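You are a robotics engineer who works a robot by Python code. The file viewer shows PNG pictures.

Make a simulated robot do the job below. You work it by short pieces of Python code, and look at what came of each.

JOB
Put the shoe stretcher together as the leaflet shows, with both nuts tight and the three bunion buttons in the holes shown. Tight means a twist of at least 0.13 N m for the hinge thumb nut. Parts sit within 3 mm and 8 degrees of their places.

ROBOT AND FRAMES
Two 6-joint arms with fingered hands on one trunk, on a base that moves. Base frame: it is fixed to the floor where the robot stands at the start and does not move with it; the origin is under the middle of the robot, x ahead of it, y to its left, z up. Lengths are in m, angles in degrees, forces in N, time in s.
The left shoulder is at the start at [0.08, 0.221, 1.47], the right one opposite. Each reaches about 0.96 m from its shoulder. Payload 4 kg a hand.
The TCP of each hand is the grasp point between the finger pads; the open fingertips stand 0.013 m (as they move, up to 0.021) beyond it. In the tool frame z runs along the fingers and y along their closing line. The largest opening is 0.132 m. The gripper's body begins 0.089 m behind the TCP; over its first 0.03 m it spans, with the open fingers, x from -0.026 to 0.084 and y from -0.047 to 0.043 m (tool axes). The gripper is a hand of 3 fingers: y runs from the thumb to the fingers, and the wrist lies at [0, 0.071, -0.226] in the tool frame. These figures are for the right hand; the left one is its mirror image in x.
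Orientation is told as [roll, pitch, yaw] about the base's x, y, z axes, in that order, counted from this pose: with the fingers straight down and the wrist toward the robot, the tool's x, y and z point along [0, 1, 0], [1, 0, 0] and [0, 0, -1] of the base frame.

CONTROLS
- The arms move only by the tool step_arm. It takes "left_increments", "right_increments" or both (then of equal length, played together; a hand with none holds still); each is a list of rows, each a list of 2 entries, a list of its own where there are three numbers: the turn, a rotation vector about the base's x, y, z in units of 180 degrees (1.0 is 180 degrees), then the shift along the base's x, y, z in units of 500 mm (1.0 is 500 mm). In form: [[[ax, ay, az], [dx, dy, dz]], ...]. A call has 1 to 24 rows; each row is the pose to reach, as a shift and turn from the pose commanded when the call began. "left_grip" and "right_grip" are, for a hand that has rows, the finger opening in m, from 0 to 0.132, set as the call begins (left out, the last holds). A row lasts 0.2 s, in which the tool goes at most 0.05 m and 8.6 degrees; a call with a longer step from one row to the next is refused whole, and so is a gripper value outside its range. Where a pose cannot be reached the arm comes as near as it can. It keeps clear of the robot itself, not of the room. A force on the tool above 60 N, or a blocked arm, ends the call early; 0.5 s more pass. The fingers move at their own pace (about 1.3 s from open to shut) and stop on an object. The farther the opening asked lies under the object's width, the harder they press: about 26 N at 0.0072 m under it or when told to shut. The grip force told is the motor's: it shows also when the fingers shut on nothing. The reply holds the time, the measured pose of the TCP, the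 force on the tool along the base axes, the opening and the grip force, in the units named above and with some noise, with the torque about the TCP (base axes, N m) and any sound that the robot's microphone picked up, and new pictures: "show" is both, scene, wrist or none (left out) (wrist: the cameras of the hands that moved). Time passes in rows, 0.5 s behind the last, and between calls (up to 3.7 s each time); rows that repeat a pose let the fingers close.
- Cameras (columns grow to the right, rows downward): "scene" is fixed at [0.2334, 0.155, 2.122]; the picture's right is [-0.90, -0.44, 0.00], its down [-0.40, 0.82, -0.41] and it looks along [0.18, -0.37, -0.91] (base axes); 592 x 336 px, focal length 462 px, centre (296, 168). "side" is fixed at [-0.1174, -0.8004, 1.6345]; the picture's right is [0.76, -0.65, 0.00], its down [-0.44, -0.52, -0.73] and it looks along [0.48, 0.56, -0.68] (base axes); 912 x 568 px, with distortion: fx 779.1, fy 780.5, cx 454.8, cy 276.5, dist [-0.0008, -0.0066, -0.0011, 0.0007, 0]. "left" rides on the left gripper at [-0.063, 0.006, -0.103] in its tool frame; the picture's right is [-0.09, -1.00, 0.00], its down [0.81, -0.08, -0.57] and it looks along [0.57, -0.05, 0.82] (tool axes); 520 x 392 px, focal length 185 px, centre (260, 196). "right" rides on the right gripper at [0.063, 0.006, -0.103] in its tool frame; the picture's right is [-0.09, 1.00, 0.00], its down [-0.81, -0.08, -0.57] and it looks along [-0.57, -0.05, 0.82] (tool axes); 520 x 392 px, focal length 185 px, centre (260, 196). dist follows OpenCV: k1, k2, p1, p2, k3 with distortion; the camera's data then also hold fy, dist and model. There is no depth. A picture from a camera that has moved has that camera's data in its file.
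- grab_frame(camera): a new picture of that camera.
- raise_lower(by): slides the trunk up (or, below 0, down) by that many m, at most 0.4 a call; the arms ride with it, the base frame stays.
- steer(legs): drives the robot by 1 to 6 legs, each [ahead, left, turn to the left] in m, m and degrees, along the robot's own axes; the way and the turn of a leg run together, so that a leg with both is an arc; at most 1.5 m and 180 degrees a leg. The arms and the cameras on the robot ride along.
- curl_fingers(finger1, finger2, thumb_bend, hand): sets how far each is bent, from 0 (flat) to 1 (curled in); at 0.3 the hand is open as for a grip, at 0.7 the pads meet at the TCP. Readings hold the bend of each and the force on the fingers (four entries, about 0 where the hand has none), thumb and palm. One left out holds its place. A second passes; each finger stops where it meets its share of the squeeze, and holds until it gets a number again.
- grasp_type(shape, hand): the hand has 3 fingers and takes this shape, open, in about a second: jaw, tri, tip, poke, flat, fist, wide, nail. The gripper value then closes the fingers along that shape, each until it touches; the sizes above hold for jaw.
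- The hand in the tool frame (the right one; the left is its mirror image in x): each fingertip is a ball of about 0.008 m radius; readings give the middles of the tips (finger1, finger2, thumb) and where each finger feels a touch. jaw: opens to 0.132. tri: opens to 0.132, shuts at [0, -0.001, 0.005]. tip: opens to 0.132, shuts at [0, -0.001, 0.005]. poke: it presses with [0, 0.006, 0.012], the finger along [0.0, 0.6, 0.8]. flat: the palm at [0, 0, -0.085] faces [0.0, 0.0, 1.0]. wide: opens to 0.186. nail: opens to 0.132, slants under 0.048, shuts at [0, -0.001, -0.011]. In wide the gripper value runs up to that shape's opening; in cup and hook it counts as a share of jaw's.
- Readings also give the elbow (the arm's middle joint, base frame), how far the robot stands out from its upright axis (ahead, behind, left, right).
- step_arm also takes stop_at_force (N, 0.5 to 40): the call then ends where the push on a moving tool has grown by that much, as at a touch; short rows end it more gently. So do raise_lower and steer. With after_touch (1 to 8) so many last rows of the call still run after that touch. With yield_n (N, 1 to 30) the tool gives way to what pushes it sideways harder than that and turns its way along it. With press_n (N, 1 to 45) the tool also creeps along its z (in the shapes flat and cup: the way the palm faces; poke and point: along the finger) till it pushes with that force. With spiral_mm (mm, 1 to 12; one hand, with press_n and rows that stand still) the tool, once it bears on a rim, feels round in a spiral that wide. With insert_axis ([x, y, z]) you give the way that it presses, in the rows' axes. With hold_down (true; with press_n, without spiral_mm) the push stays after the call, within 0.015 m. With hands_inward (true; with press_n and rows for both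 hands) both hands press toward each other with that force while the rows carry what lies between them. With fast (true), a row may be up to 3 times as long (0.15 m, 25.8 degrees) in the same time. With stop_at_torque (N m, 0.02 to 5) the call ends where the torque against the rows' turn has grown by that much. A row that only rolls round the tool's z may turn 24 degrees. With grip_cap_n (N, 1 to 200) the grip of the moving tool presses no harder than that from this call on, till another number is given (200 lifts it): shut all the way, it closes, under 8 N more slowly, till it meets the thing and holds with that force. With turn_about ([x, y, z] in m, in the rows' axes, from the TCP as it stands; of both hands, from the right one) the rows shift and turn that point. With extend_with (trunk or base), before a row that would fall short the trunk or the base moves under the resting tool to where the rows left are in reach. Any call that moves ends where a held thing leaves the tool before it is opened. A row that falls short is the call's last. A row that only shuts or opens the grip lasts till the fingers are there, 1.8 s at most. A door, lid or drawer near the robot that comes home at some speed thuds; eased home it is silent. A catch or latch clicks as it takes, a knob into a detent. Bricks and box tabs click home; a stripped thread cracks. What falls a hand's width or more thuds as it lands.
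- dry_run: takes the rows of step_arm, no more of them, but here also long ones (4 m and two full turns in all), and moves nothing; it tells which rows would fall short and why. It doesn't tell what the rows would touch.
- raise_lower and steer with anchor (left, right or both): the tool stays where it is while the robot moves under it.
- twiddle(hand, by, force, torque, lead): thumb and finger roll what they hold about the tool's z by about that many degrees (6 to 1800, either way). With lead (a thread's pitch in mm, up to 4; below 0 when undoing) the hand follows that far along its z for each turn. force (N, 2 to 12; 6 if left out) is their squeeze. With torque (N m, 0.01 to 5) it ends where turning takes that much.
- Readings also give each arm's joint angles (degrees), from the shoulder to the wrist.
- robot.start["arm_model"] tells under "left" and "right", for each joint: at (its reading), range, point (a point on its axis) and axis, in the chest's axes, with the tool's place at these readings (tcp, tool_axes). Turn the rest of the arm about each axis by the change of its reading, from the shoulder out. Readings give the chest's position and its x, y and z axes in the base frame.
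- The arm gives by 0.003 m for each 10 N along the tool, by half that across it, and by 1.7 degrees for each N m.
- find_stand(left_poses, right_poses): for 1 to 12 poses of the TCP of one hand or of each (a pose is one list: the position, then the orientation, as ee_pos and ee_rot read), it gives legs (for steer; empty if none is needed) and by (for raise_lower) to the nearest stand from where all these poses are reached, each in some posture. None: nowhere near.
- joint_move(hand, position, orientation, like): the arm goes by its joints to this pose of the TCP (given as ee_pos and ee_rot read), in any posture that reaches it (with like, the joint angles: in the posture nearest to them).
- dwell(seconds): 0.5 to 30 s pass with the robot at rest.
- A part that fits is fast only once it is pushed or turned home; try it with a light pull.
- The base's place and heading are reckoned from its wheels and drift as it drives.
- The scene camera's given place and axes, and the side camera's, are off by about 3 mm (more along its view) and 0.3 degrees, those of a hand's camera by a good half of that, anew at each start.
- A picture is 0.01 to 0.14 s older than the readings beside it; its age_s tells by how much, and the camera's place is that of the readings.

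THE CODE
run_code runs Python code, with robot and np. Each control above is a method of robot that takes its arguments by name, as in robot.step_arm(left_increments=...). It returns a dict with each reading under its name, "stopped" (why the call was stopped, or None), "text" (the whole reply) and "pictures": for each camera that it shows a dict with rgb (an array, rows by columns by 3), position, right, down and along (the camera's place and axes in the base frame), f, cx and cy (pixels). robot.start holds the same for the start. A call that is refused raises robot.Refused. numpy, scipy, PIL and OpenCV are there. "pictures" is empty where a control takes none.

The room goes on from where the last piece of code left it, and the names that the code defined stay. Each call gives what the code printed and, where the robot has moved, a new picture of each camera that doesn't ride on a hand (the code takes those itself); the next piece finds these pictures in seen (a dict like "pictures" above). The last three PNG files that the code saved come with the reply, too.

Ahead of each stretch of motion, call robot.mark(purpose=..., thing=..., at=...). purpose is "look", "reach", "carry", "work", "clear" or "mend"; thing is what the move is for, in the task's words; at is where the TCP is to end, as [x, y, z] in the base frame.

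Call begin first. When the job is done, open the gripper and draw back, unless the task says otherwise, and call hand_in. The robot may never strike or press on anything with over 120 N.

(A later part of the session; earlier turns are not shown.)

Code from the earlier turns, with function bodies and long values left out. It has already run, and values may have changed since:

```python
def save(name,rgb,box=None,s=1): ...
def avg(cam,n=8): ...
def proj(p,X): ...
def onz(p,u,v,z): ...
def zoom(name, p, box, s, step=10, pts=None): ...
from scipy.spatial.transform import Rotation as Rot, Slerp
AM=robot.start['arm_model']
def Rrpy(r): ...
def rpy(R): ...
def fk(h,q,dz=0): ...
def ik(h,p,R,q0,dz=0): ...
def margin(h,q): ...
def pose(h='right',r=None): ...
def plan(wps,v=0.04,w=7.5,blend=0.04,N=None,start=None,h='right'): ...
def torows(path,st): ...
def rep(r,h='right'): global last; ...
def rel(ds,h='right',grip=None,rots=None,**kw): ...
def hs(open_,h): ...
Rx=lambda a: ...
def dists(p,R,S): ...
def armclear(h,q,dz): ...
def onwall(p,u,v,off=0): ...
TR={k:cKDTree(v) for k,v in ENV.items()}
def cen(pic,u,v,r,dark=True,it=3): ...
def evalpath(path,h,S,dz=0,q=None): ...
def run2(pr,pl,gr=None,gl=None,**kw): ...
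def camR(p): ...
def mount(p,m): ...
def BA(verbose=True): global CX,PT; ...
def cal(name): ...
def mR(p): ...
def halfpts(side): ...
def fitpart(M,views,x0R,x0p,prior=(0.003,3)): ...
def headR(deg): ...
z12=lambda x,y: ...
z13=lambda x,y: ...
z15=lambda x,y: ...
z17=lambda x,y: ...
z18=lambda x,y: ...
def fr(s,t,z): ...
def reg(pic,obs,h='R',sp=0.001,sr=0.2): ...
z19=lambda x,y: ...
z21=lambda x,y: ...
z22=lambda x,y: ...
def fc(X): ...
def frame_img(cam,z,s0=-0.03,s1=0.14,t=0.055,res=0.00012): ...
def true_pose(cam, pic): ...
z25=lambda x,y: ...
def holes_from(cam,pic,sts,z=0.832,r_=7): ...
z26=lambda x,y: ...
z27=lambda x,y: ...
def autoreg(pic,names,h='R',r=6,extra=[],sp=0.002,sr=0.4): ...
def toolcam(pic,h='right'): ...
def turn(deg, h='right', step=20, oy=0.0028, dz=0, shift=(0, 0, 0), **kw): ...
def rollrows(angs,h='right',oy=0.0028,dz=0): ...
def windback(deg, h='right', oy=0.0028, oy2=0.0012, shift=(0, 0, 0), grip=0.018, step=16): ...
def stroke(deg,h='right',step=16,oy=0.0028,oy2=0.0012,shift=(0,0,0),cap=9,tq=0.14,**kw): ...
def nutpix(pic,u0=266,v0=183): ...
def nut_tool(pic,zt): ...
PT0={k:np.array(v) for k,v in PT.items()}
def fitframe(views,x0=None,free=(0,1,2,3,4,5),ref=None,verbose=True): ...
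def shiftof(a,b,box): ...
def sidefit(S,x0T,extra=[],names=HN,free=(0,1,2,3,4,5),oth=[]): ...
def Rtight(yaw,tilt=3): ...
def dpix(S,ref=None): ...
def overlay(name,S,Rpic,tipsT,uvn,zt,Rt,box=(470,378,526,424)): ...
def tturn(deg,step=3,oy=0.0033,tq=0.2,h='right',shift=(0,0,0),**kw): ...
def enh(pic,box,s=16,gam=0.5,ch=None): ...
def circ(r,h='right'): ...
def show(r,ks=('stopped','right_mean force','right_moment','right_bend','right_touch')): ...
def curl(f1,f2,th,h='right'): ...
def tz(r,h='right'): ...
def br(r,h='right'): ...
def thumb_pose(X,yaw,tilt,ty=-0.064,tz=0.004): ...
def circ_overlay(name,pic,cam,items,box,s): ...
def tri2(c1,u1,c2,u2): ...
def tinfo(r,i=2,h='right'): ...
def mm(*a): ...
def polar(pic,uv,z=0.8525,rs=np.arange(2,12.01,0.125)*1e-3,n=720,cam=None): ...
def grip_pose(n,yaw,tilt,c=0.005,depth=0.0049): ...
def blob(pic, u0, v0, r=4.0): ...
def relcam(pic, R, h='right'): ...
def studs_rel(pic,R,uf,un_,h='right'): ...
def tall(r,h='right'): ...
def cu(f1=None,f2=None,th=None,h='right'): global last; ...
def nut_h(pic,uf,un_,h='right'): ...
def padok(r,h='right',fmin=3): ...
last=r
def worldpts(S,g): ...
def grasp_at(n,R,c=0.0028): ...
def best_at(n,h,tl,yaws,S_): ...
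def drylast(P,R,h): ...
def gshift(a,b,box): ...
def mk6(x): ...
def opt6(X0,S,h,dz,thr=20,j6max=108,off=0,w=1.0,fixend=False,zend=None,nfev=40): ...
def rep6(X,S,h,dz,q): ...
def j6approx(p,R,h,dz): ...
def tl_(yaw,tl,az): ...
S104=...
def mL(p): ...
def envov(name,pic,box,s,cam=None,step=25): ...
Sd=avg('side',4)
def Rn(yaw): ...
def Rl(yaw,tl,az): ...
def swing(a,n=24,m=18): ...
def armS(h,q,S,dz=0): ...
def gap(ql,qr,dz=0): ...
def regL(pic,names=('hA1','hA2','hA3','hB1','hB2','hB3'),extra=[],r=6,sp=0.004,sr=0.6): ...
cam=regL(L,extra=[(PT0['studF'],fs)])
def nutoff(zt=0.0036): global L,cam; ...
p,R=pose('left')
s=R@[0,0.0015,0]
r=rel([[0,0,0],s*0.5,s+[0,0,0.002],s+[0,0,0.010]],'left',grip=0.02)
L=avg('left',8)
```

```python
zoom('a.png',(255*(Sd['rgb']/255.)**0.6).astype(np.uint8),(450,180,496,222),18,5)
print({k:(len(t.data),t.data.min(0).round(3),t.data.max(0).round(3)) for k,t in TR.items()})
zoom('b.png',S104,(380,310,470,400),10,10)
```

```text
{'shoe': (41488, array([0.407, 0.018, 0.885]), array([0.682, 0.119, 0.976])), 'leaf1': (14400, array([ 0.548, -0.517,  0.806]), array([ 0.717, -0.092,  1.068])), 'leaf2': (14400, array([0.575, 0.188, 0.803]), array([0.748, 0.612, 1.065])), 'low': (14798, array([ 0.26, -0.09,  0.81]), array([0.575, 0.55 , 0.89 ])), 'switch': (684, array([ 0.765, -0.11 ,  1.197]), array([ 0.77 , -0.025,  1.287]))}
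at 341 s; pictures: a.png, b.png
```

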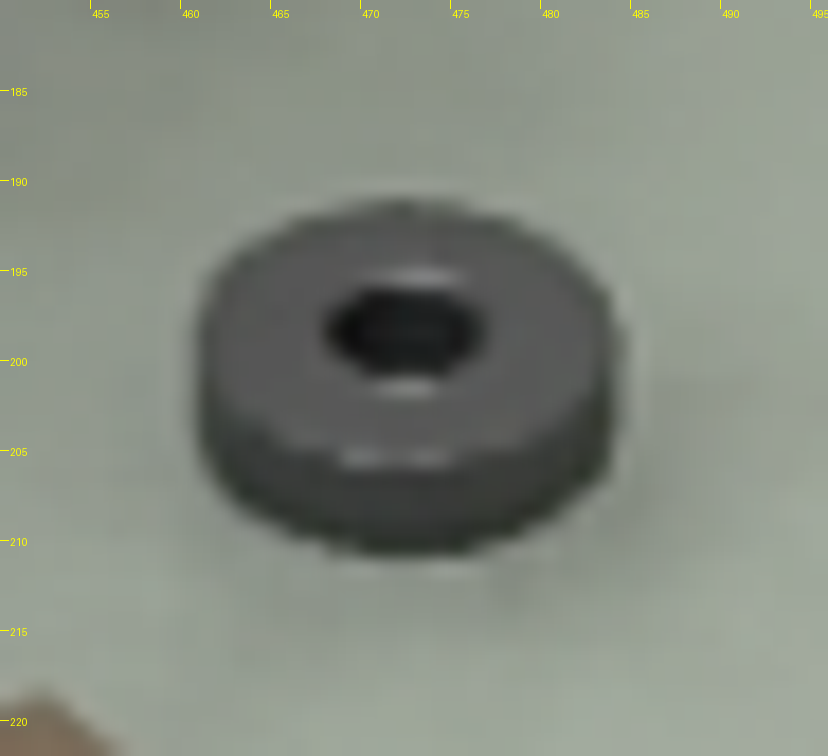

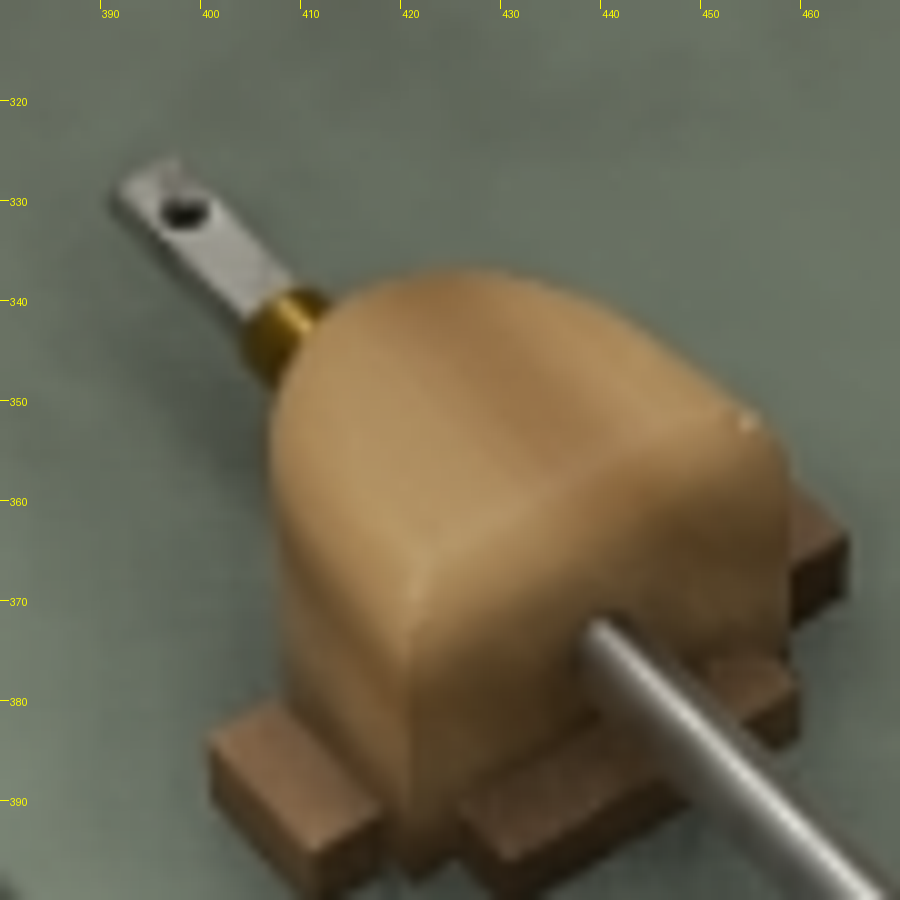

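```python
def un(v): v=np.array(v,float);return v/np.linalg.norm(v)
def ringpose(c,n,u,th,h='left',lift=0.0025):
    # c ring centre, n axis toward the hand, u thumb->holding finger; the hand leans by th toward its camera side
    sg=-1 if h=='left' else 1
    tb=np.array([0,-0.0275,0.004]);fb=np.array([sg*0.012,0.0262,0.005]);d=un(fb-tb);mid=(tb+fb)/2
    nz=np.array([0,0,-1.]);nz=un(nz-d*(nz@d));w=np.cross(d,nz)
    if w[0]*sg<0:w=-w          # camera side
    nt=nz*np.cos(np.radians(th))-w*np.sin(np.radians(th))
    A=np.c_[d,nt,np.cross(d,nt)];n=un(n);u=un(np.array(u)-n*(np.array(u)@n));B=np.c_[u,n,np.cross(u,n)]
    R=B@A.T
    return np.array(c)+n*lift-R@mid,R
RC=np.array([0.6077,-0.0024,0.808])
So=hs(0.054,'left')
cz=last['chest position'][2]
q0=np.array([-30,40,0,60,0,-80,0.])
for th in (22,28,34,40):
  for az in (-10,-20,-30,-40,-50,-60):
    p,R=ringpose(RC,[0,0,1],[np.cos(np.radians(az)),np.sin(np.radians(az)),0],th)
    o=[]
    for z in (1.30,1.36,1.42):
        q,e=ik('left',p,R,q0,z-cz);o.append((round(margin('left',q)) if e<1e-4 else -99,round(armclear('left',q,z-cz))))
    print(th,az,rpy(R).round(),(dists(p,R,So)*1e3).round()[[0,1,3]],o)
```

```text
22 -10 [21. -6.  1.] [  9. -15.  12.] [(-11, -15), (-99, -5), (-99, 24)]
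22 -20 [21. -6. -9.] [ 7. -6. 14.] [(-13, -6), (-99, -4), (-99, 25)]
22 -30 [ 21.  -6. -19.] [ 5.  7. 15.] [(-14, 7), (-1, 7), (-99, 27)]
22 -40 [ 21.  -6. -29.] [ 4. 21. 11.] [(-14, 16), (-3, 21), (-99, 30)]
22 -50 [ 21.  -6. -39.] [ 2. 30.  8.] [(-13, 12), (-3, 35), (14, 35)]
22 -60 [ 21.  -6. -49.] [-1. 29. 10.] [(-10, 12), (-1, 46), (11, 48)]
28 -10 [27. -7.  1.] [ 22. -20.  11.] [(-7, -20), (-99, -2), (-99, 26)]
28 -20 [27. -7. -9.] [20. -4. 12.] [(-12, -4), (-99, 4), (-99, 30)]
28 -30 [ 27.  -7. -19.] [17. 12. 16.] [(-13, 12), (1, 12), (-99, 35)]
28 -40 [ 27.  -7. -29.] [14. 25. 11.] [(-13, 20), (-2, 29), (-99, 39)]
28 -50 [ 27.  -7. -39.] [11. 26.  7.] [(-12, 18), (-2, 45), (14, 45)]
28 -60 [ 27.  -7. -49.] [ 5. 25.  8.] [(-9, 17), (0, 45), (11, 61)]
34 -10 [33. -8. -0.] [ 35. -22.  10.] [(-99, -17), (-99, 6), (-99, 32)]
34 -20 [ 33.  -8. -10.] [32. -4. 10.] [(-9, -4), (-99, 11), (-99, 38)]
34 -30 [ 33.  -8. -20.] [29. 15. 13.] [(-12, 15), (-99, 17), (-99, 43)]
34 -40 [ 33.  -8. -30.] [25. 20. 11.] [(-12, 26), (-1, 35), (-99, 48)]
34 -50 [ 33.  -8. -40.] [20. 21.  7.] [(-10, 25), (-1, 54), (15, 54)]
34 -60 [ 33.  -8. -50.] [12. 22.  7.] [(-7, 25), (1, 48), (12, 72)]
40 -10 [39. -9. -1.] [ 48. -27.   8.] [(-99, -11), (-99, 13), (-99, 39)]
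40 -20 [ 39.  -9. -11.] [44. -5.  7.] [(-99, -4), (-99, 19), (-99, 46)]
40 -30 [ 39.  -9. -21.] [40. 10. 10.] [(-10, 17), (-99, 25), (-99, 52)]
40 -40 [ 39.  -9. -31.] [35. 14. 11.] [(-11, 33), (1, 39), (-99, 57)]
40 -50 [ 39.  -9. -41.] [27. 17.  6.] [(-9, 33), (0, 60), (-99, 62)]
40 -60 [ 39.  -9. -51.] [19. 19.  5.] [(-5, 34), (3, 52), (13, 80)]
at 341 s; pictures: none, as the robot has not moved
```

```python
hd=np.radians(-2.65);AX=np.array([-np.sin(hd),np.cos(hd),0]);EX=np.array([np.cos(hd),np.sin(hd),0])
TE=np.array([0.3121,-0.168,0.8275])
Sh=hs(0.04,'left')
q0=np.array([-20,30,0,90,-40,-80,-20.])
for th in (22,28,34,40):
  for ro in (0,10,20,30):
    u=EX*np.cos(np.radians(ro))+np.array([0,0,1])*np.sin(np.radians(ro))
    out=[]
    for s_ in (0.012,-0.046):
        p,R=ringpose(TE+AX*s_,AX,u,th)
        X=Sh[:,:3]@R.T+p;tab=(X[:,2]-Sh[:,3]-0.802)
        o=[]
        for z in (1.30,1.38,1.46):
            q,e=ik('left',p,R,q0,z-cz);o.append((round(margin('left',q)) if e<1e-4 else -99,round(armclear('left',q,z-cz))))
        out.append(((dists(p,R,Sh)*1e3).round()[[0,3]].tolist(),o))
    print(th,ro,'table thumb/f1/f2/rest',[round(tab[a:b].min()*1e3,1) for a,b in((0,14),(14,28),(28,42),(42,99))],out,q.round())
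```

```text
22 0 table thumb/f1/f2/rest [np.float64(17.2), np.float64(17.1), np.float64(-4.6), np.float64(16.3)] [([-30.0, -8.0], [(10, -29), (13, -29), (17, -29)]), ([9.0, 13.0], [(18, 10), (21, 10), (24, 10)])] [-35.   8.   0.  52.  79. -91.  -7.]
22 10 table thumb/f1/f2/rest [np.float64(12.4), np.float64(22.2), np.float64(-0.1), np.float64(14.3)] [([-17.0, -8.0], [(12, -17), (16, -17), (21, -17)]), ([17.0, 19.0], [(21, 17), (24, 17), (28, 17)])] [-36.   5.   0.  58.  75. -87. -11.]
22 20 table thumb/f1/f2/rest [np.float64(7.7), np.float64(27.2), np.float64(5.0), np.float64(12.3)] [([-3.0, -9.0], [(16, -3), (-102, -3), (-263, -3)]), ([25.0, 18.0], [(24, 25), (28, 25), (-267, 25)])] [-37.   2.   0.  63. 431. -81. 344.]
22 30 table thumb/f1/f2/rest [np.float64(3.3), np.float64(31.8), np.float64(10.4), np.float64(10.3)] [([11.0, -9.0], [(20, 12), (-200, 12), (-212, 12)]), ([36.0, 18.0], [(27, 35), (-260, 35), (-209, 35)])] [ -38.   -0.    0.   67. -293.  -75. -381.]
28 0 table thumb/f1/f2/rest [np.float64(17.1), np.float64(17.2), np.float64(-3.6), np.float64(29.3)] [([-28.0, 2.0], [(10, -27), (13, -27), (18, -27)]), ([16.0, 28.0], [(18, 16), (21, 16), (25, 16)])] [-36.   6.   0.  59.  75. -90.   2.]
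28 10 table thumb/f1/f2/rest [np.float64(12.3), np.float64(22.3), np.float64(0.9), np.float64(27.1)] [([-12.0, -1.0], [(13, -11), (17, -11), (23, -11)]), ([26.0, 26.0], [(20, 26), (25, 26), (30, 26)])] [-37.   3.   0.  65.  71. -85.  -2.]
28 20 table thumb/f1/f2/rest [np.float64(7.6), np.float64(27.2), np.float64(5.9), np.float64(24.5)] [([6.0, -3.0], [(16, 6), (-107, 6), (-260, 6)]), ([36.0, 25.0], [(24, 37), (30, 37), (-110, 37)])] [141. -67.   0.  70. 274. -65. 276.]
28 30 table thumb/f1/f2/rest [np.float64(3.2), np.float64(31.8), np.float64(11.3), np.float64(21.6)] [([24.0, -6.0], [(-117, 22), (-255, 25), (-291, 25)]), ([50.0, 23.0], [(-123, 50), (-255, 50), (-200, 50)])] [ -41.   -3.    0.   74. -297.  -73. -372.]
34 0 table thumb/f1/f2/rest [np.float64(17.0), np.float64(17.2), np.float64(-2.3), np.float64(42.2)] [([-22.0, 14.0], [(9, -22), (13, -22), (19, -22)]), ([25.0, 41.0], [(17, 25), (21, 25), (26, 25)])] [-37.   5.   0.  65.  71. -89.  10.]
34 10 table thumb/f1/f2/rest [np.float64(12.2), np.float64(22.3), np.float64(2.2), np.float64(39.8)] [([-5.0, 12.0], [(12, -4), (18, -4), (24, -4)]), ([36.0, 39.0], [(20, 37), (25, 37), (31, 37)])] [-39.   2.   0.  71.  66. -84.   6.]
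34 20 table thumb/f1/f2/rest [np.float64(7.5), np.float64(27.2), np.float64(7.1), np.float64(36.6)] [([16.0, 9.0], [(17, 16), (23, 16), (-109, 16)]), ([49.0, 36.0], [(24, 50), (31, 50), (37, 50)])] [-41.  -1.   0.  75.  62. -78.   2.]
34 30 table thumb/f1/f2/rest [np.float64(3.1), np.float64(31.9), np.float64(12.4), np.float64(32.7)] [([37.0, 5.0], [(-124, 37), (-251, 38), (-291, 38)]), ([65.0, 32.0], [(29, 65), (-250, 65), (45, 65)])] [-43.  -4.   0.  79.  57. -70.  -2.]
40 0 table thumb/f1/f2/rest [np.float64(16.9), np.float64(17.2), np.float64(-0.8), np.float64(54.8)] [([-12.0, 24.0], [(8, -12), (13, -12), (19, -12)]), ([36.0, 55.0], [(15, 36), (20, 36), (26, 36)])] [-38.   5.   0.  69.  66. -89.  18.]
40 10 table thumb/f1/f2/rest [np.float64(12.1), np.float64(22.3), np.float64(3.7), np.float64(52.2)] [([5.0, 24.0], [(12, 5), (18, 5), (25, 5)]), ([49.0, 53.0], [(18, 49), (25, 49), (32, 49)])] [-41.   1.   0.  75.  61. -83.  15.]
40 20 table thumb/f1/f2/rest [np.float64(7.4), np.float64(27.2), np.float64(8.5), np.float64(48.4)] [([27.0, 20.0], [(16, 27), (24, 27), (32, 27)]), ([64.0, 49.0], [(23, 64), (31, 64), (38, 64)])] [-43.  -2.   0.  80.  56. -77.  11.]
40 30 table thumb/f1/f2/rest [np.float64(3.0), np.float64(31.9), np.float64(13.7), np.float64(43.6)] [([51.0, 16.0], [(23, 51), (-245, 51), (40, 51)]), ([81.0, 44.0], [(28, 81), (37, 81), (46, 81)])] [-46.  -5.   0.  83.  51. -69.   8.]
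at 341 s; pictures: none, as the robot has not moved
```

```python
cz=last['chest position'][2];print(cz,last['trunk travel'] if 'trunk travel' in last else '')
SN=np.array([0.2843,-0.3705,0.859])
for tl in (0,3):
    q=np.array(last['right_joint angles'],float);o=[]
    for yaw in list(range(50,150,20))+list(range(140,-211,-15)):
        R=Rtight(yaw,tl);q,e=ik('right',SN-R@[0,0.0028,0],R,q,1.587-cz)
        o.append((yaw,round(margin('right',q)),int(q[5]),int(q[6])))
    print(tl,o[4:])
```

```text
1.4855 
0 [(130, 26, -34, -146), (140, 3, -31, -168), (125, 35, -37, -136), (110, 43, -48, -114), (95, 45, -59, -99), (80, 44, -70, -86), (65, 34, -80, -75), (50, 25, -89, -65), (35, 17, -97, -55), (20, 11, -103, -44), (5, 6, -109, -33), (-10, 2, -112, -21), (-25, 0, -114, -8), (-40, 0, -114, 3), (-55, 1, -113, 16), (-70, 4, -110, 28), (-85, 9, -106, 39), (-100, 15, -100, 50), (-115, 22, -93, 61), (-130, 30, -84, 71), (-145, 40, -74, 82), (-160, 46, -64, 93), (-175, 44, -52, 107), (-190, 42, -41, 126), (-205, 17, -33, 154)]
3 [(130, 21, -38, -150), (140, 1, -35, -170), (125, 30, -40, -141), (110, 44, -49, -120), (95, 45, -59, -103), (80, 46, -69, -90), (65, 36, -78, -78), (50, 27, -87, -67), (35, 20, -95, -56), (20, 13, -101, -45), (5, 8, -106, -33), (-10, 5, -110, -21), (-25, 3, -112, -9), (-40, 3, -112, 3), (-55, 4, -111, 16), (-70, 7, -108, 29), (-85, 11, -103, 40), (-100, 17, -97, 52), (-115, 24, -90, 63), (-130, 32, -82, 74), (-145, 42, -73, 85), (-160, 46, -63, 98), (-175, 44, -53, 112), (-190, 40, -43, 132), (-205, 14, -36, 158)]
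at 341 s; pictures: none, as the robot has not moved
```

```python
r=robot.raise_lower(by=0.10);rep(r,'left')
pk,Rk=ringpose(RC,[0,0,1],[np.cos(np.radians(-48)),np.sin(np.radians(-48)),0],37)
print(pk,rpy(Rk))
pl0,Rl0=pose('left');pr0,Rr0=pose('right')
WAIT=np.array([0.53,-0.06,1.10])
pL=plan([(np.array([0.36,-0.27,1.01]),Rot.from_rotvec(0.3*Rot.from_matrix(Rk@Rl0.T).as_rotvec()).as_matrix()@Rl0),(WAIT,Rk)],N=17,h='left',w=8)
pL=pL+[pL[-1]]*5
RH=Rtight(128,3);hovR=SN-RH@[0,0.0012,0]+[0,0,0.02]
pR=plan([(np.array([0.21,-0.58,1.08]),Rrpy([-8,4,75])),(np.array([0.27,-0.42,0.93]),Rtight(118,3)),(hovR,RH)],N=20,h='right',w=8,blend=0.06)
pR=[(pr0,Rr0)]*2+pR
qL=evalpath(pL,'left',So);qR=evalpath(pR,'right',hs(0.022,'right'))
print([round(gap(a,b)) for a,b in zip(qL,qR)])
for P,s0 in((pL,(pl0,Rl0)),(pR,(pr0,Rr0))):
    print(max([round(np.linalg.norm(b[0]-a[0]),3) for a,b in zip([s0]+P,P)]),max([round(np.degrees(Rot.from_matrix(b[1]@a[1].T).magnitude()),2) for a,b in zip([s0]+P,P)]))
print(robot.dry_run(right_increments=torows(pR,pose('right')),left_increments=torows(pL,pose('left')))['text'][:300])
```

```text
t 342.5 stopped None
  ee_pos [0.2837, -0.3732, 0.9686];  ee_rot [-0.1, -2.8, 70.8];  force [0.4, -0.4, -0.3];  moment [-0.02, 0.0, 0.0];  gripper_width 0.0207;  grasp_force 0.0;  finger forces [0.1, 0.0, 0.0, 0.1, 0.0, 0.0];  fingertips [[-0.0124, 0.0176, 0.0045], [0.0116, 0.0179, 0.005], [-0.0003, -0.0193, 0.003]];  joint angles [-67.5, 35.9, 0.0, 42.4, 30.2, -52.6, 125.0]; chest [0.0023, -0.0037, 1.5867]
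[ 0.6087 -0.0004  0.8177] [ 36.1882  -8.361  -38.488 ]
n 22 margin [40, 43, 42, 34, 27, 21, 15, 9, 3, -2, -6, -10, -14, -16, -17, -18, -17, -17, -17, -17, -17, -17]
 clear [281, 270, 255, 244, 238, 228, 219, 209, 201, 192, 184, 176, 164, 149, 137, 131, 129, 129, 129, 129, 129, 129] arm 243
n 22 margin [18, 18, 18, 18, 19, 19, 21, 22, 23, 24, 25, 26, 26, 25, 23, 21, 20, 20, 20, 22, 23, 24]
 clear [495, 495, 496, 489, 474, 458, 442, 427, 411, 396, 382, 369, 356, 344, 332, 319, 305, 291, 278, 265, 257, 252] arm 346
[64, 84, 101, 108, 113, 116, 117, 119, 120, 121, 123, 126, 131, 138, 146, 153, 160, 166, 172, 179, 183, 185]
0.029 7.09
0.026 4.96
left hand would fall short: row 10, 11, 12, 13, 14, 15, 16, 17, 18, 19, 20, 21, 22 (row 10: joint 5 at its end (1 is at the shoulder); short by 0.009 m and 2.0 degrees; no clear posture reaches the last pose from here; it does with the base 0.0 m ahead and -0.45 to the left; it does with the tool tu
at 343 s; pictures: scene, side
```

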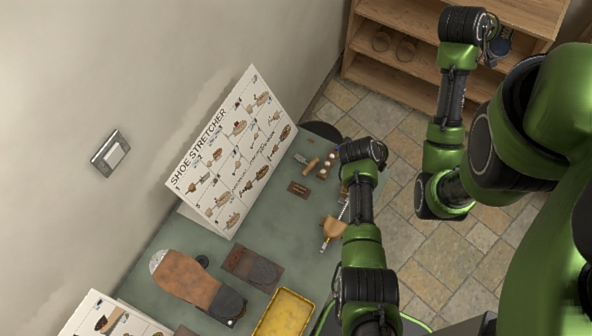

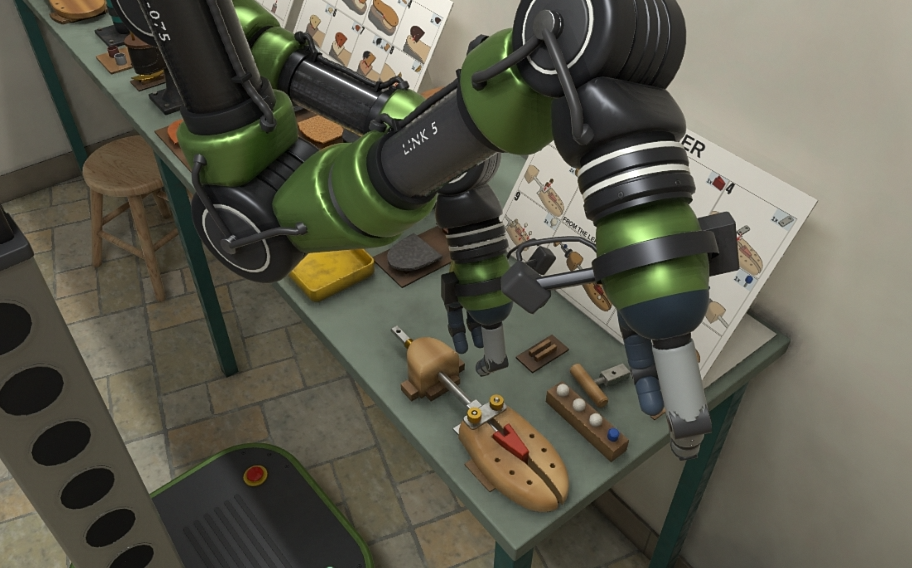

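```python
dR=Rot.from_matrix(Rk@Rl0.T).as_rotvec()
def Rf(f): return Rot.from_rotvec(f*dR).as_matrix()@Rl0
for W in ([0.53,-0.06,1.10],[0.54,-0.07,1.07]):
  for f in (0.4,0.5,0.6,0.7):
    q,e=ik('left',np.array(W),Rf(f),qL[10]);print(W,f,rpy(Rf(f)).round(),q.round(),round(margin('left',q)),(dists(np.array(W)-[0,0,0.167],Rf(f),So)*1e3).round()[[0,1,3]],round(armclear('left',q,-0.167)))
```

```text
[0.53, -0.06, 1.1] 0.4 [ 12. -14.  28.] [ -33.   33.    0.   69.   22. -123.   75.] -8 [45. 68. 92.] 115
[0.53, -0.06, 1.1] 0.5 [ 16. -15.  17.] [ -35.   35.    0.   66.   15. -126.   66.] -11 [52. 64. 91.] 120
[0.53, -0.06, 1.1] 0.6 [ 21. -15.   6.] [ -37.   35.    0.   64.    7. -129.   56.] -14 [57. 62. 91.] 125
[0.53, -0.06, 1.1] 0.7 [ 25. -15.  -6.] [ -39.   36.    0.   63.   -2. -132.   45.] -17 [63. 60. 92.] 130
[0.54, -0.07, 1.07] 0.4 [ 12. -14.  28.] [ -33.   36.    0.   60.   20. -116.   72.] -1 [54. 43. 62.] 103
[0.54, -0.07, 1.07] 0.5 [ 16. -15.  17.] [ -35.   37.    0.   56.   14. -120.   64.] -5 [60. 39. 61.] 105
[0.54, -0.07, 1.07] 0.6 [ 21. -15.   6.] [ -37.   38.    0.   54.    7. -122.   55.] -7 [66. 36. 61.] 110
[0.54, -0.07, 1.07] 0.7 [ 25. -15.  -6.] [ -39.   39.    0.   52.   -1. -124.   45.] -9 [72. 34. 62.] 118
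at 343 s; pictures: none, as the robot has not moved
```

```python
res=[]
for x in (0.54,0.555,0.57,0.585):
  for y in (-0.03,-0.045,-0.06):
    for z in (0.86,0.88,0.90):
        q,e=ik('left',np.array([x,y,z]),Rk,np.array([-39,39,0,40,-2,-110,10.]),-0.167)
        if e>1e-4: continue
        cl=min(dists(np.array([x,y,zz]),Rk,So).min() for zz in np.arange(z,z+0.17,0.02))
        res.append((round(cl*1e3),round(margin('left',q)),x,y,z,q.round().tolist()))
for r_ in sorted(res,key=lambda a:-min(a[0],a[1]*4))[:12]: print(r_)
```

```text
(3, 1, 0.585, -0.03, 0.86, [-40.0, 39.0, 0.0, 40.0, -29.0, -114.0, 13.0])
(1, 0, 0.57, -0.045, 0.86, [-42.0, 39.0, 0.0, 41.0, -28.0, -115.0, 15.0])
(6, -1, 0.555, -0.06, 0.86, [-44.0, 38.0, 0.0, 41.0, -26.0, -116.0, 17.0])
(-5, 2, 0.57, -0.06, 0.86, [-43.0, 42.0, 0.0, 34.0, -26.0, -113.0, 18.0])
(-7, 0, 0.585, -0.06, 0.88, [-42.0, 44.0, 0.0, 35.0, -27.0, -115.0, 16.0])
(12, -2, 0.57, -0.03, 0.86, [-41.0, 36.0, 0.0, 45.0, -29.0, -117.0, 13.0])
(-8, 3, 0.585, -0.045, 0.86, [-41.0, 43.0, 0.0, 33.0, -28.0, -112.0, 16.0])
(-1, -2, 0.585, -0.045, 0.88, [-41.0, 40.0, 0.0, 41.0, -29.0, -117.0, 13.0])
(-9, 6, 0.585, -0.06, 0.86, [-42.0, 47.0, 0.0, 24.0, -26.0, -109.0, 19.0])
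(13, -3, 0.555, -0.045, 0.86, [-43.0, 36.0, 0.0, 46.0, -28.0, -118.0, 15.0])
(4, -3, 0.57, -0.06, 0.88, [-43.0, 40.0, 0.0, 42.0, -28.0, -118.0, 15.0])
(10, -3, 0.585, -0.03, 0.88, [-40.0, 38.0, 0.0, 46.0, -30.0, -118.0, 11.0])
at 343 s; pictures: none, as the robot has not moved
```

```python
def ringpose(c,n,u,th,h='right',side=1,lift=0.0025):
    # side=+1: the finger at tool +x holds and the hand leans to +x; -1: the other one
    tb=np.array([0,-0.0275,0.004]);fb=np.array([side*0.012,0.0262,0.005]);d=un(fb-tb);mid=(tb+fb)/2
    nz=np.array([0,0,-1.]);nz=un(nz-d*(nz@d));w=np.cross(d,nz)
    if w[0]*side<0:w=-w
    nt=nz*np.cos(np.radians(th))-w*np.sin(np.radians(th))
    A=np.c_[d,nt,np.cross(d,nt)];n=un(n);u=un(np.array(u)-n*(np.array(u)@n));B=np.c_[u,n,np.cross(u,n)]
    R=B@A.T
    return np.array(c)+n*lift-R@mid,R
def ikbest(h,p,R,dz,n=14):
    rg=np.array(AM[h]['range']);rs=np.random.RandomState(1);best=(-99,None)
    for i in range(n):
        q0=np.array([0,30,0,70,rs.uniform(-100,100),rs.choice([-70,-70,60]),rs.uniform(-150,150)],float)
        q,e=ik(h,p,R,q0,dz);q=(q+180)%360-180
        if e<1e-4 and margin(h,q)>best[0]: best=(margin(h,q),q)
    return best
cz=last['chest position'][2];Sor=hs(0.054,'right');Shr=hs(0.04,'right')
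print('pick')
for side in (-1,1):
 for th in (35,45,55):
  for az in (-70,-58,-46,-34):
    a=az+(0 if side==-1 else 180)
    p,R=ringpose(RC,[0,0,1],[np.cos(np.radians(a)),np.sin(np.radians(a)),0],th,side=side)
    X=Sor[:,:3]@R.T+p;tab=(X[:,2]-Sor[:,3]-0.802)
    o=[]
    for z in (1.35,1.45,1.53,1.587):
        m,q=ikbest('right',p,R,z-cz,4);o.append(None if q is None else (round(m),round(armclear('right',q,z-cz))))
    print(side,th,a,rpy(R).round(),(dists(p,R,Sor)*1e3).round()[[0,1,3]],'tab %.0f'%(tab[42:].min()*1e3),o)
```

```text
pick
-1 35 -70 [ 34.  -8. -60.] [-5. 20. 10.] tab 74 [(34, 85), (47, 85), (42, 85), None]
-1 35 -58 [ 34.  -8. -48.] [-3. 21.  6.] tab 74 [(25, 70), (38, 70), (34, 70), None]
-1 35 -46 [ 34.  -8. -36.] [ 0. 20.  8.] tab 74 [(17, 47), (30, 47), (15, 47), None]
-1 35 -34 [ 34.  -8. -24.] [ 3. 17. 14.] tab 74 [(9, 24), (23, 24), None, None]
-1 45 -70 [ 44. -10. -62.] [ 6. 17.  6.] tab 57 [(43, 102), (55, 102), (44, 102), None]
-1 45 -58 [ 44. -10. -50.] [13. 16.  4.] tab 57 [(32, 82), (44, 82), (37, 82), None]
-1 45 -46 [ 44. -10. -38.] [19. 13.  7.] tab 57 [(22, 56), (34, 56), (19, 56), None]
-1 45 -34 [ 44. -10. -26.] [25.  8.  8.] tab 57 [(13, 27), (26, 27), None, None]
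-1 55 -70 [ 54. -11. -64.] [19. 15.  1.] tab 37 [(52, 93), (63, 93), (41, 93), None]
-1 55 -58 [ 54. -11. -52.] [28. 12.  2.] tab 37 [(40, 88), (50, 88), (32, 88), None]
-1 55 -46 [ 54. -11. -40.] [36.  7.  7.] tab 37 [(28, 58), (38, 58), None, None]
-1 55 -34 [ 54. -11. -28.] [44.  0.  1.] tab 37 [(18, 26), (29, 26), None, None]
1 35 110 [-34.  -8. 100.] [-9. 17. 19.] tab 54 [(30, -9), (43, -9), (39, -9), None]
1 35 122 [-34.  -8. 112.] [-4. 18. 13.] tab 54 [(39, 10), (52, 10), (45, 10), None]
1 35 134 [-34.  -8. 124.] [ 1. 18. 11.] tab 54 [(47, 33), (61, 33), (48, 33), None]
1 35 146 [-34.  -8. 136.] [ 6. 12. 13.] tab 54 [(54, 56), (69, 56), (48, 56), None]
1 45 110 [-44. -10. 102.] [-12.  15.  15.] tab 34 [(38, -12), (50, -12), (42, -12), None]
1 45 122 [-44. -10. 114.] [ 3. 13. 10.] tab 34 [(49, 20), (61, 20), (47, 20), None]
1 45 134 [-44. -10. 126.] [ 8. 11. 10.] tab 34 [(54, 51), (72, 51), (49, 51), None]
1 45 146 [-44. -10. 138.] [13.  6. 13.] tab 34 [(54, 79), (71, 79), (48, 79), None]
1 55 110 [-54. -11. 104.] [ 3. 13. -6.] tab 12 [(47, 3), (57, 3), (38, 3), None]
1 55 122 [-54. -11. 116.] [10. 10. -6.] tab 12 [(55, 39), (70, 39), (44, 39), None]
1 55 134 [-54. -11. 128.] [15.  6. -6.] tab 12 [(54, 73), (70, 73), (45, 73), None]
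1 55 146 [-54. -11. 140.] [21. -1. -3.] tab 12 [(55, 91), (69, 91), (43, 91), None]
at 343 s; pictures: none, as the robot has not moved
```

```python
for side in (-1,1):
 for th in (35,45,55):
  for ro in (0,12,24):
    u=-side*EX*np.cos(np.radians(ro))+np.array([0,0,1])*np.sin(np.radians(ro))
    out=[]
    for s_ in (0.012,-0.046):
        p,R=ringpose(TE+AX*s_,AX,u,th,side=side)
        X=Shr[:,:3]@R.T+p;tab=(X[:,2]-Shr[:,3]-0.802)
        o=[]
        for z in (1.40,1.5,1.587):
            m,q=ikbest('right',p,R,z-cz,5);o.append(None if q is None else (round(m),round(armclear('right',q,z-cz))))
            if q is not None: qq=q
        out.append(((dists(p,R,Shr)*1e3).round()[[0,3]].tolist(),o))
    print(side,th,ro,(R[:,2]).round(2),'table',[round(float(tab[a:b].min()*1e3)) for a,b in((0,14),(14,28),(28,42),(42,99))],out,qq.round())
```

```text
-1 35 0 [-0.02 -0.82 -0.57] table [17, -2, 17, 17] [([-20.0, -10.0], [(-37, -20), (-15, -20), None]), ([26.0, 17.0], [(-36, 27), (-17, 27), None])] [ -35.    7.    0.   56.  164.  132. -136.]
-1 35 12 [ 0.1  -0.82 -0.56] table [11, 3, 23, 14] [([1.0, -13.0], [(-31, 1), (-12, 1), None]), ([41.0, 16.0], [(-30, 41), (-13, 41), None])] [ -37.    2.    0.   63.  165.  128. -127.]
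-1 35 24 [ 0.21 -0.83 -0.52] table [6, 9, 29, 10] [([26.0, -12.0], [(-26, 26), (-7, 26), None]), ([58.0, 16.0], [(-24, 58), (-7, 58), (15, 58)])] [ -40.   12.    0.   32.  -14. -100.   68.]
-1 45 0 [-0.01 -0.71 -0.71] table [17, 1, 17, 40] [([-2.0, 12.0], [(-36, -2), (-17, -2), None]), ([46.0, 30.0], [(-34, 47), (-17, 47), (5, 47)])] [ -32.   14.    0.   34.  -12. -110.   41.]
-1 45 12 [ 0.13 -0.71 -0.69] table [11, 6, 23, 37] [([20.0, 9.0], [(-30, 20), (-12, 20), (10, 20)]), ([64.0, 27.0], [(-28, 65), (-11, 65), (7, 65)])] [ -35.    6.    0.   48.  -13. -108.   49.]
-1 45 24 [ 0.27 -0.72 -0.64] table [6, 12, 29, 33] [([48.0, 5.0], [(-23, 49), (-6, 49), (13, 49)]), ([84.0, 24.0], [(-21, 85), (-5, 85), (12, 85)])] [ -39.    1.    0.   55.  -14. -103.   58.]
-1 55 0 [-0.01 -0.57 -0.82] table [17, 4, 17, 62] [([27.0, 34.0], [(-34, 27), (-17, 27), (3, 27)]), ([76.0, 52.0], [(-33, 76), (-16, 76), (1, 76)])] [ -28.    5.    0.   53.  -11. -114.   31.]
-1 55 12 [ 0.16 -0.58 -0.8 ] table [11, 9, 23, 59] [([51.0, 31.0], [(-27, 51), (-10, 51), (7, 51)]), ([96.0, 49.0], [(-25, 96), (-9, 96), (7, 96)])] [ -31.   -2.    0.   63.  -12. -108.   40.]
-1 55 24 [ 0.32 -0.59 -0.74] table [5, 15, 29, 53] [([79.0, 25.0], [(-19, 79), (-3, 79), (13, 79)]), ([118.0, 44.0], [(-17, 118), (-1, 118), (14, 118)])] [ -36.   -7.    0.   68.  -14. -101.   49.]
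1 35 0 [-0.06 -0.82 -0.57] table [17, 17, -2, 44] [([101.0, 16.0], [(10, 61), (17, 61), None]), ([119.0, 44.0], [(16, 61), (22, 61), (31, 61)])] [-51.   5.   0.  38. 112.  84.  80.]
1 35 12 [-0.17 -0.81 -0.56] table [11, 23, 3, 41] [([76.0, 13.0], [(10, 71), (20, 71), (15, 71)]), ([97.0, 42.0], [(16, 71), (25, 71), (35, 71)])] [-47.   6.   0.  40. 118.  80.  66.]
1 35 24 [-0.29 -0.81 -0.52] table [6, 29, 9, 37] [([49.0, 9.0], [(10, 49), (21, 49), None]), ([75.0, 38.0], [(15, 75), (25, 75), (36, 75)])] [ -43.    8.    0.   38.  -56.  -77. -126.]
1 45 0 [-0.05 -0.71 -0.71] table [17, 17, 1, 65] [([106.0, 37.0], [(13, 94), (22, 94), (31, 94)]), ([131.0, 67.0], [(20, 94), (28, 94), (35, 94)])] [-48.  -4.   0.  58. 116.  80.  75.]
1 45 12 [-0.2  -0.7  -0.69] table [11, 23, 6, 61] [([76.0, 34.0], [(13, 76), (23, 76), (35, 75)]), ([106.0, 65.0], [(19, 104), (29, 104), (39, 104)])] [-43.  -2.   0.  58. 123.  76.  61.]
1 45 24 [-0.34 -0.69 -0.64] table [6, 29, 12, 56] [([45.0, 28.0], [(11, 45), (23, 45), (37, 45)]), ([82.0, 55.0], [(17, 82), (28, 82), (40, 82)])] [ -38.    1.    0.   54.  -50.  -75. -131.]
1 55 0 [-0.04 -0.57 -0.82] table [17, 17, 4, 84] [([119.0, 53.0], [(18, 119), (27, 119), (36, 119)]), ([151.0, 88.0], [(26, 124), (35, 124), (43, 124)])] [-43. -11.   0.  70. 119.  72.  73.]
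1 55 12 [-0.21 -0.56 -0.8 ] table [11, 23, 9, 80] [([88.0, 48.0], [(16, 88), (28, 88), (39, 88)]), ([126.0, 79.0], [(23, 126), (34, 126), (44, 126)])] [ -37.   -8.    0.   69.  -52.  -71. -122.]
1 55 24 [-0.38 -0.56 -0.74] table [5, 29, 15, 72] [([59.0, 39.0], [(13, 59), (26, 59), (39, 59)]), ([103.0, 67.0], [(19, 103), (26, 103), (37, 103)])] [ -33.   -3.    0.   65.  -43.  -72. -135.]
at 343 s; pictures: none, as the robot has not moved
```

```python
ql0=np.array(last['left_joint angles'],float);ql1=np.array([12,14,0,92,10,-88,110.])
def jpath(h,q0,q1,n,lead=None):
    k=np.arange(n);wt=np.minimum(1,np.minimum((k+1)/2.0,(n-k)/3.0));u=np.cumsum(wt)/wt.sum()
    p0,R0=pose(h);pa,Ra,_=fk(h,q0);out=[]
    for x in u:
        xx=np.full(7,x)
        if lead is not None: xx=1-(1-x)**np.array(lead)
        p,R,_=fk(h,q0+(q1-q0)*xx);out.append((p+(p0-pa)*(1-x),R))
    return out
pL=jpath('left',ql0,ql1,22,[1,1.5,1,1.6,1,1.6,1])
print(pL[-1][0],rpy(pL[-1][1]),[p.round(2).tolist() for p,R in pL[::4]])
qL=evalpath(pL,'left',So)
print([round(gap(a,b)) for a,b in zip(qL,qR)])
for P,s0 in((pL,(pl0,Rl0)),(pR,(pr0,Rr0))):
    print(max([round(np.linalg.norm(b[0]-a[0]),3) for a,b in zip([s0]+P,P)]),max([round(np.degrees(Rot.from_matrix(b[1]@a[1].T).magnitude()),2) for a,b in zip([s0]+P,P)]))
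print(robot.dry_run(right_increments=torows(pR,pose('right')),left_increments=torows(pL,pose('left')))['text'][:300])
print((dists(pL[-1][0]-[0,0,0.16],pL[-1][1],So)*1e3).round())
```

```text
[0.5656 0.3688 1.0637] [-14.911  -23.6715 128.7071] [[0.3, -0.36, 0.97], [0.45, -0.26, 0.99], [0.55, -0.11, 1.02], [0.6, 0.05, 1.04], [0.6, 0.21, 1.05], [0.57, 0.36, 1.06]]
n 22 margin [41, 45, 49, 50, 51, 49, 46, 44, 42, 40, 38, 37, 35, 33, 32, 31, 30, 29, 28, 27, 27, 27]
 clear [272, 243, 216, 192, 169, 150, 133, 118, 101, 69, 49, 50, 40, 44, 48, 57, 76, 83, 91, 100, 106, 109] arm 169
[68, 100, 130, 148, 162, 175, 186, 194, 199, 204, 209, 216, 223, 232, 240, 249, 256, 264, 271, 278, 281, 283]
0.045 3.56
0.026 4.96
every row is in reach
left fingertips at the last pose, as now bent (base frame): [[0.565, 0.392, 1.07], [0.546, 0.379, 1.064], [0.577, 0.359, 1.053]]
right fingertips at the last pose, as now bent (base frame): [[0.263, -0.361, 0.875], [0.282, -0.346, 0.876], [0.298, -0.386, 0.875]]
[160. 381.  29.  48. 364. 161.]
at 343 s; pictures: scene, side
```

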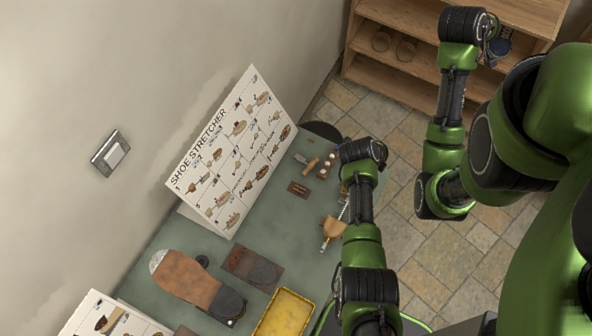

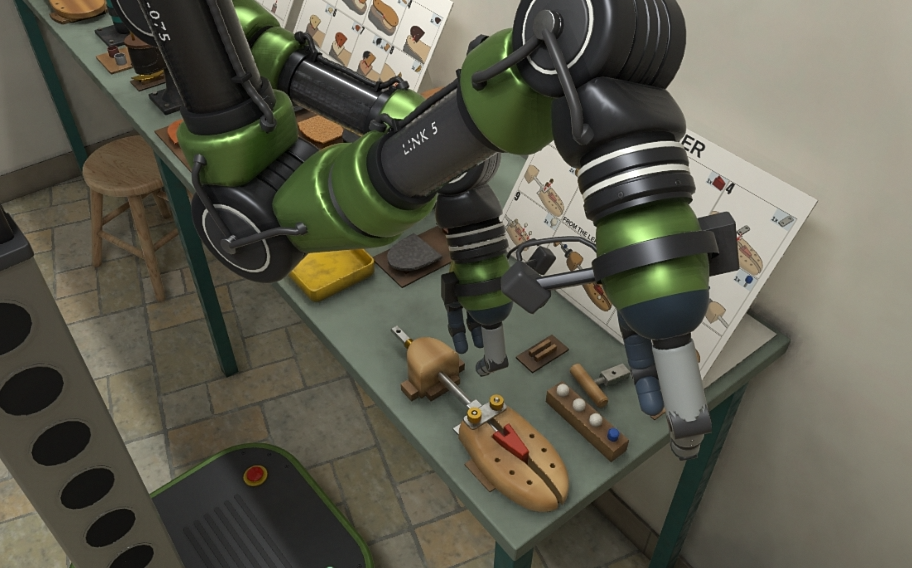

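```python
ql1=np.array([12,-3,0,112,12,-98,110.])
pL=jpath('left',ql0,ql1,22,[1,1.8,1,2.0,1,1.8,1])
print(pL[-1][0],rpy(pL[-1][1]),[p.round(2).tolist() for p,R in pL[::4]])
qL=evalpath(pL,'left',So)
g_=[round(gap(a,b)) for a,b in zip(qL,qR)];print(g_)
cl=min(dists(p,R,So).min() for p,R in pL);low=dists(pL[-1][0]-[0,0,0.16],pL[-1][1],So).min();print(cl,low)
t_=robot.dry_run(right_increments=torows(pR,pose('right')),left_increments=torows(pL,pose('left')))['text'];print(t_[:100])
if t_.startswith('every') and cl>0.04 and low>0.03 and min(g_)>50:
    robot.mark(purpose='reach',thing='second hinge thumb nut',at=hovR.round(4).tolist())
    r=run2(pR,pL,gr=0.023)
    Rp=avg('right',10);zoom('a.png',Rp,(210,100,330,230),7)
```

```text
[0.4316 0.3337 1.0548] [ -7.4729 -25.2361 123.2122] [[0.3, -0.36, 0.97], [0.42, -0.23, 0.99], [0.48, -0.07, 1.02], [0.49, 0.08, 1.04], [0.47, 0.22, 1.05], [0.43, 0.32, 1.05]]
n 22 margin [42, 45, 49, 50, 46, 43, 40, 37, 34, 32, 30, 27, 25, 24, 22, 21, 19, 18, 18, 17, 17, 17]
 clear [273, 248, 227, 206, 190, 179, 146, 112, 78, 51, 45, 41, 38, 41, 45, 61, 81, 104, 128, 150, 166, 174] arm 230
[68, 99, 128, 153, 173, 187, 196, 204, 208, 210, 210, 211, 212, 213, 216, 220, 225, 230, 236, 244, 249, 252]
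0.037929661021126077 0.03745992349254092
every row is in reach
left fingertips at the last pose, as now bent (base frame): [[0.433, 0.357, 1.
at 343 s; pictures: scene, side
```

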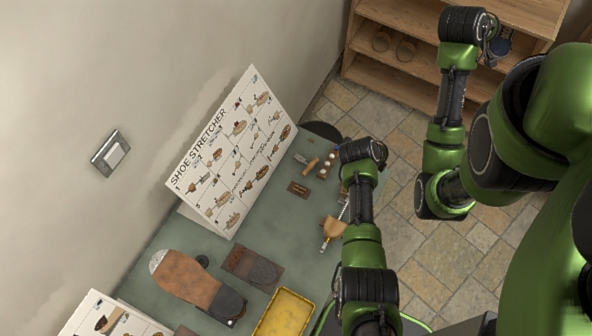

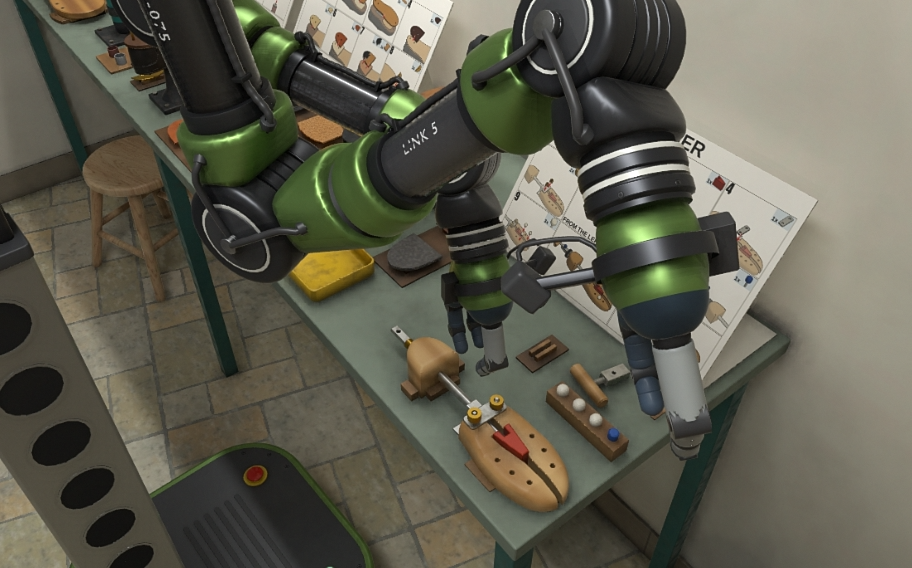

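```python
robot.mark(purpose='reach',thing='second hinge thumb nut',at=hovR.round(4).tolist())
r=run2(pR,pL,gr=0.023)
Rp=avg('right',10);zoom('a.png',Rp,(210,120,330,240),7)
p,R=pose();c_=mR(Rp);print(proj(c_,PT0['studN']),proj(c_,PT0['studF']))
```

```text
t 348.1 stopped None
  ee_pos [0.2847, -0.3694, 0.8797];  ee_rot [-0.2, -2.8, 127.9];  force [-0.7, -1.3, -0.1];  moment [0.01, 0.0, 0.01];  gripper_width 0.0222;  grasp_force 0.0;  finger forces [0.1, 0.0, 0.0, 0.0, 0.0, 0.0];  fingertips [[0.0122, 0.0197, 0.0057], [-0.0118, 0.0188, 0.0049], [0.0, -0.0203, 0.0043]];  joint angles [31.4, -25.4, 0.0, 100.8, -18.8, -41.3, -148.8]; chest [0.0033, 0.0006, 1.587]
  | left joints allow a turn about the tool's z of: [20.0, -60.0]
  | right joints allow a turn about the tool's z of: [120.0, -10.0]
  left [0.4324, 0.3362, 1.0553] [-7.3, -25.3, 123.0] [0.1, 0.0, 0.6]
[257.6072 169.3471] [232.7022 202.1217]
at 348 s; pictures: scene, side, a.png
```

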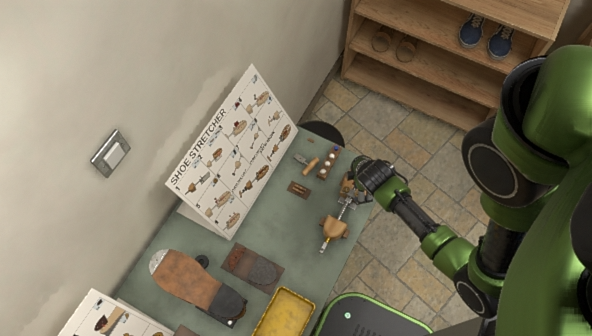

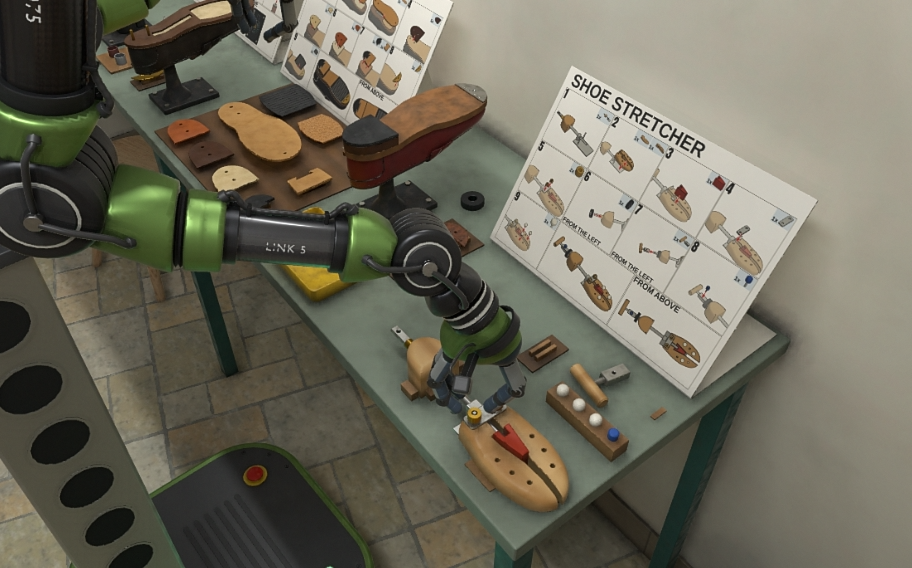

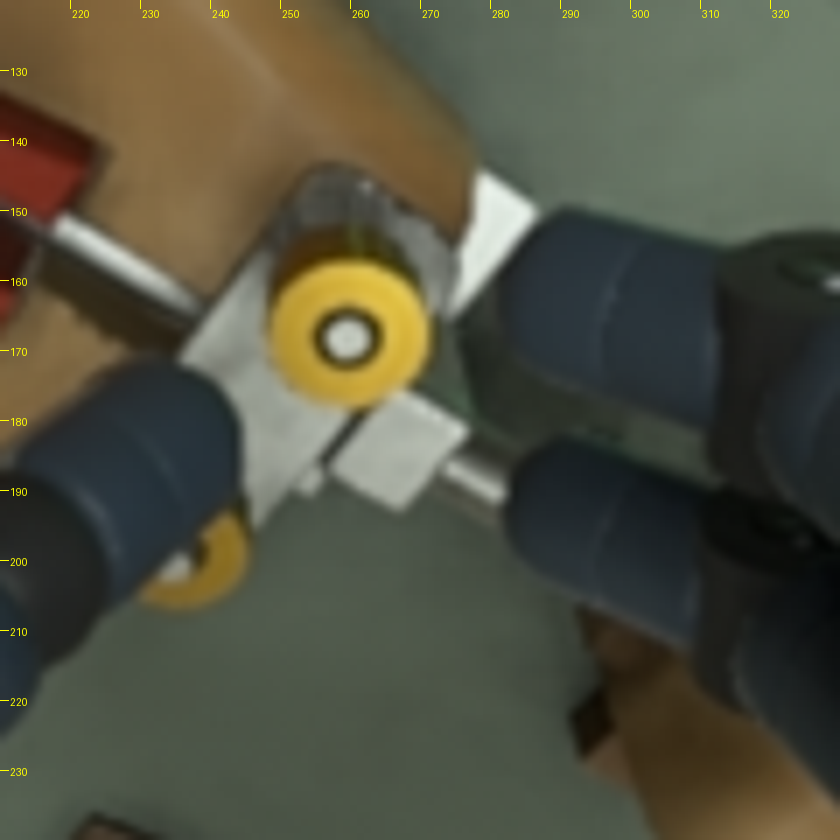

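```python
def nrel(pic,uv,depth=None):
    p,R=pose();c_=relcam(pic,R);b=blob(pic,*uv)
    d=(p[2]-0.8572) if depth is None else depth
    X=onz(c_,*b,-d)*1e3
    xh=un([R[0,0],R[1,0],0]);yh=un([R[0,1],R[1,1],0])
    print('px',b.round(1),'depth %.1f x %.1f y %.1f'%(d*1e3,X@xh+1.1,X@yh));return X,xh,yh
X,xh,yh=nrel(Rp,(259.6,168.4))
nut_h(Rp,(235,200.7),(259.6,168.4))
cam=autoreg(Rp,['hA1','hA2','hA3','hB1','hB2'],extra=[('studN',blob(Rp,259.6,168.4))]);print(true_pose(cam,Rp)[0]-pose()[0])
save('a.png',Rp['rgb'],None,2)
```

```text
px [259.7 168.4] depth 22.5 x 0.7 y -0.9
px [235.2 201.3] [259.7 168.4] far stud x -27.4 y -24.1 depth 23.1 | near stud x 0.5 y -0.9
reg [ 1.1 -0.4  0.2] [-0.1  -0.24 -0.03] res px [ 0.1  0.4  0.   0.  -0.1 -0.3  0.1  0.3 -0.  -0.  -0.2 -0.3]
[ 0.0015 -0.0006  0.0004]
at 348 s; pictures: a.png
```

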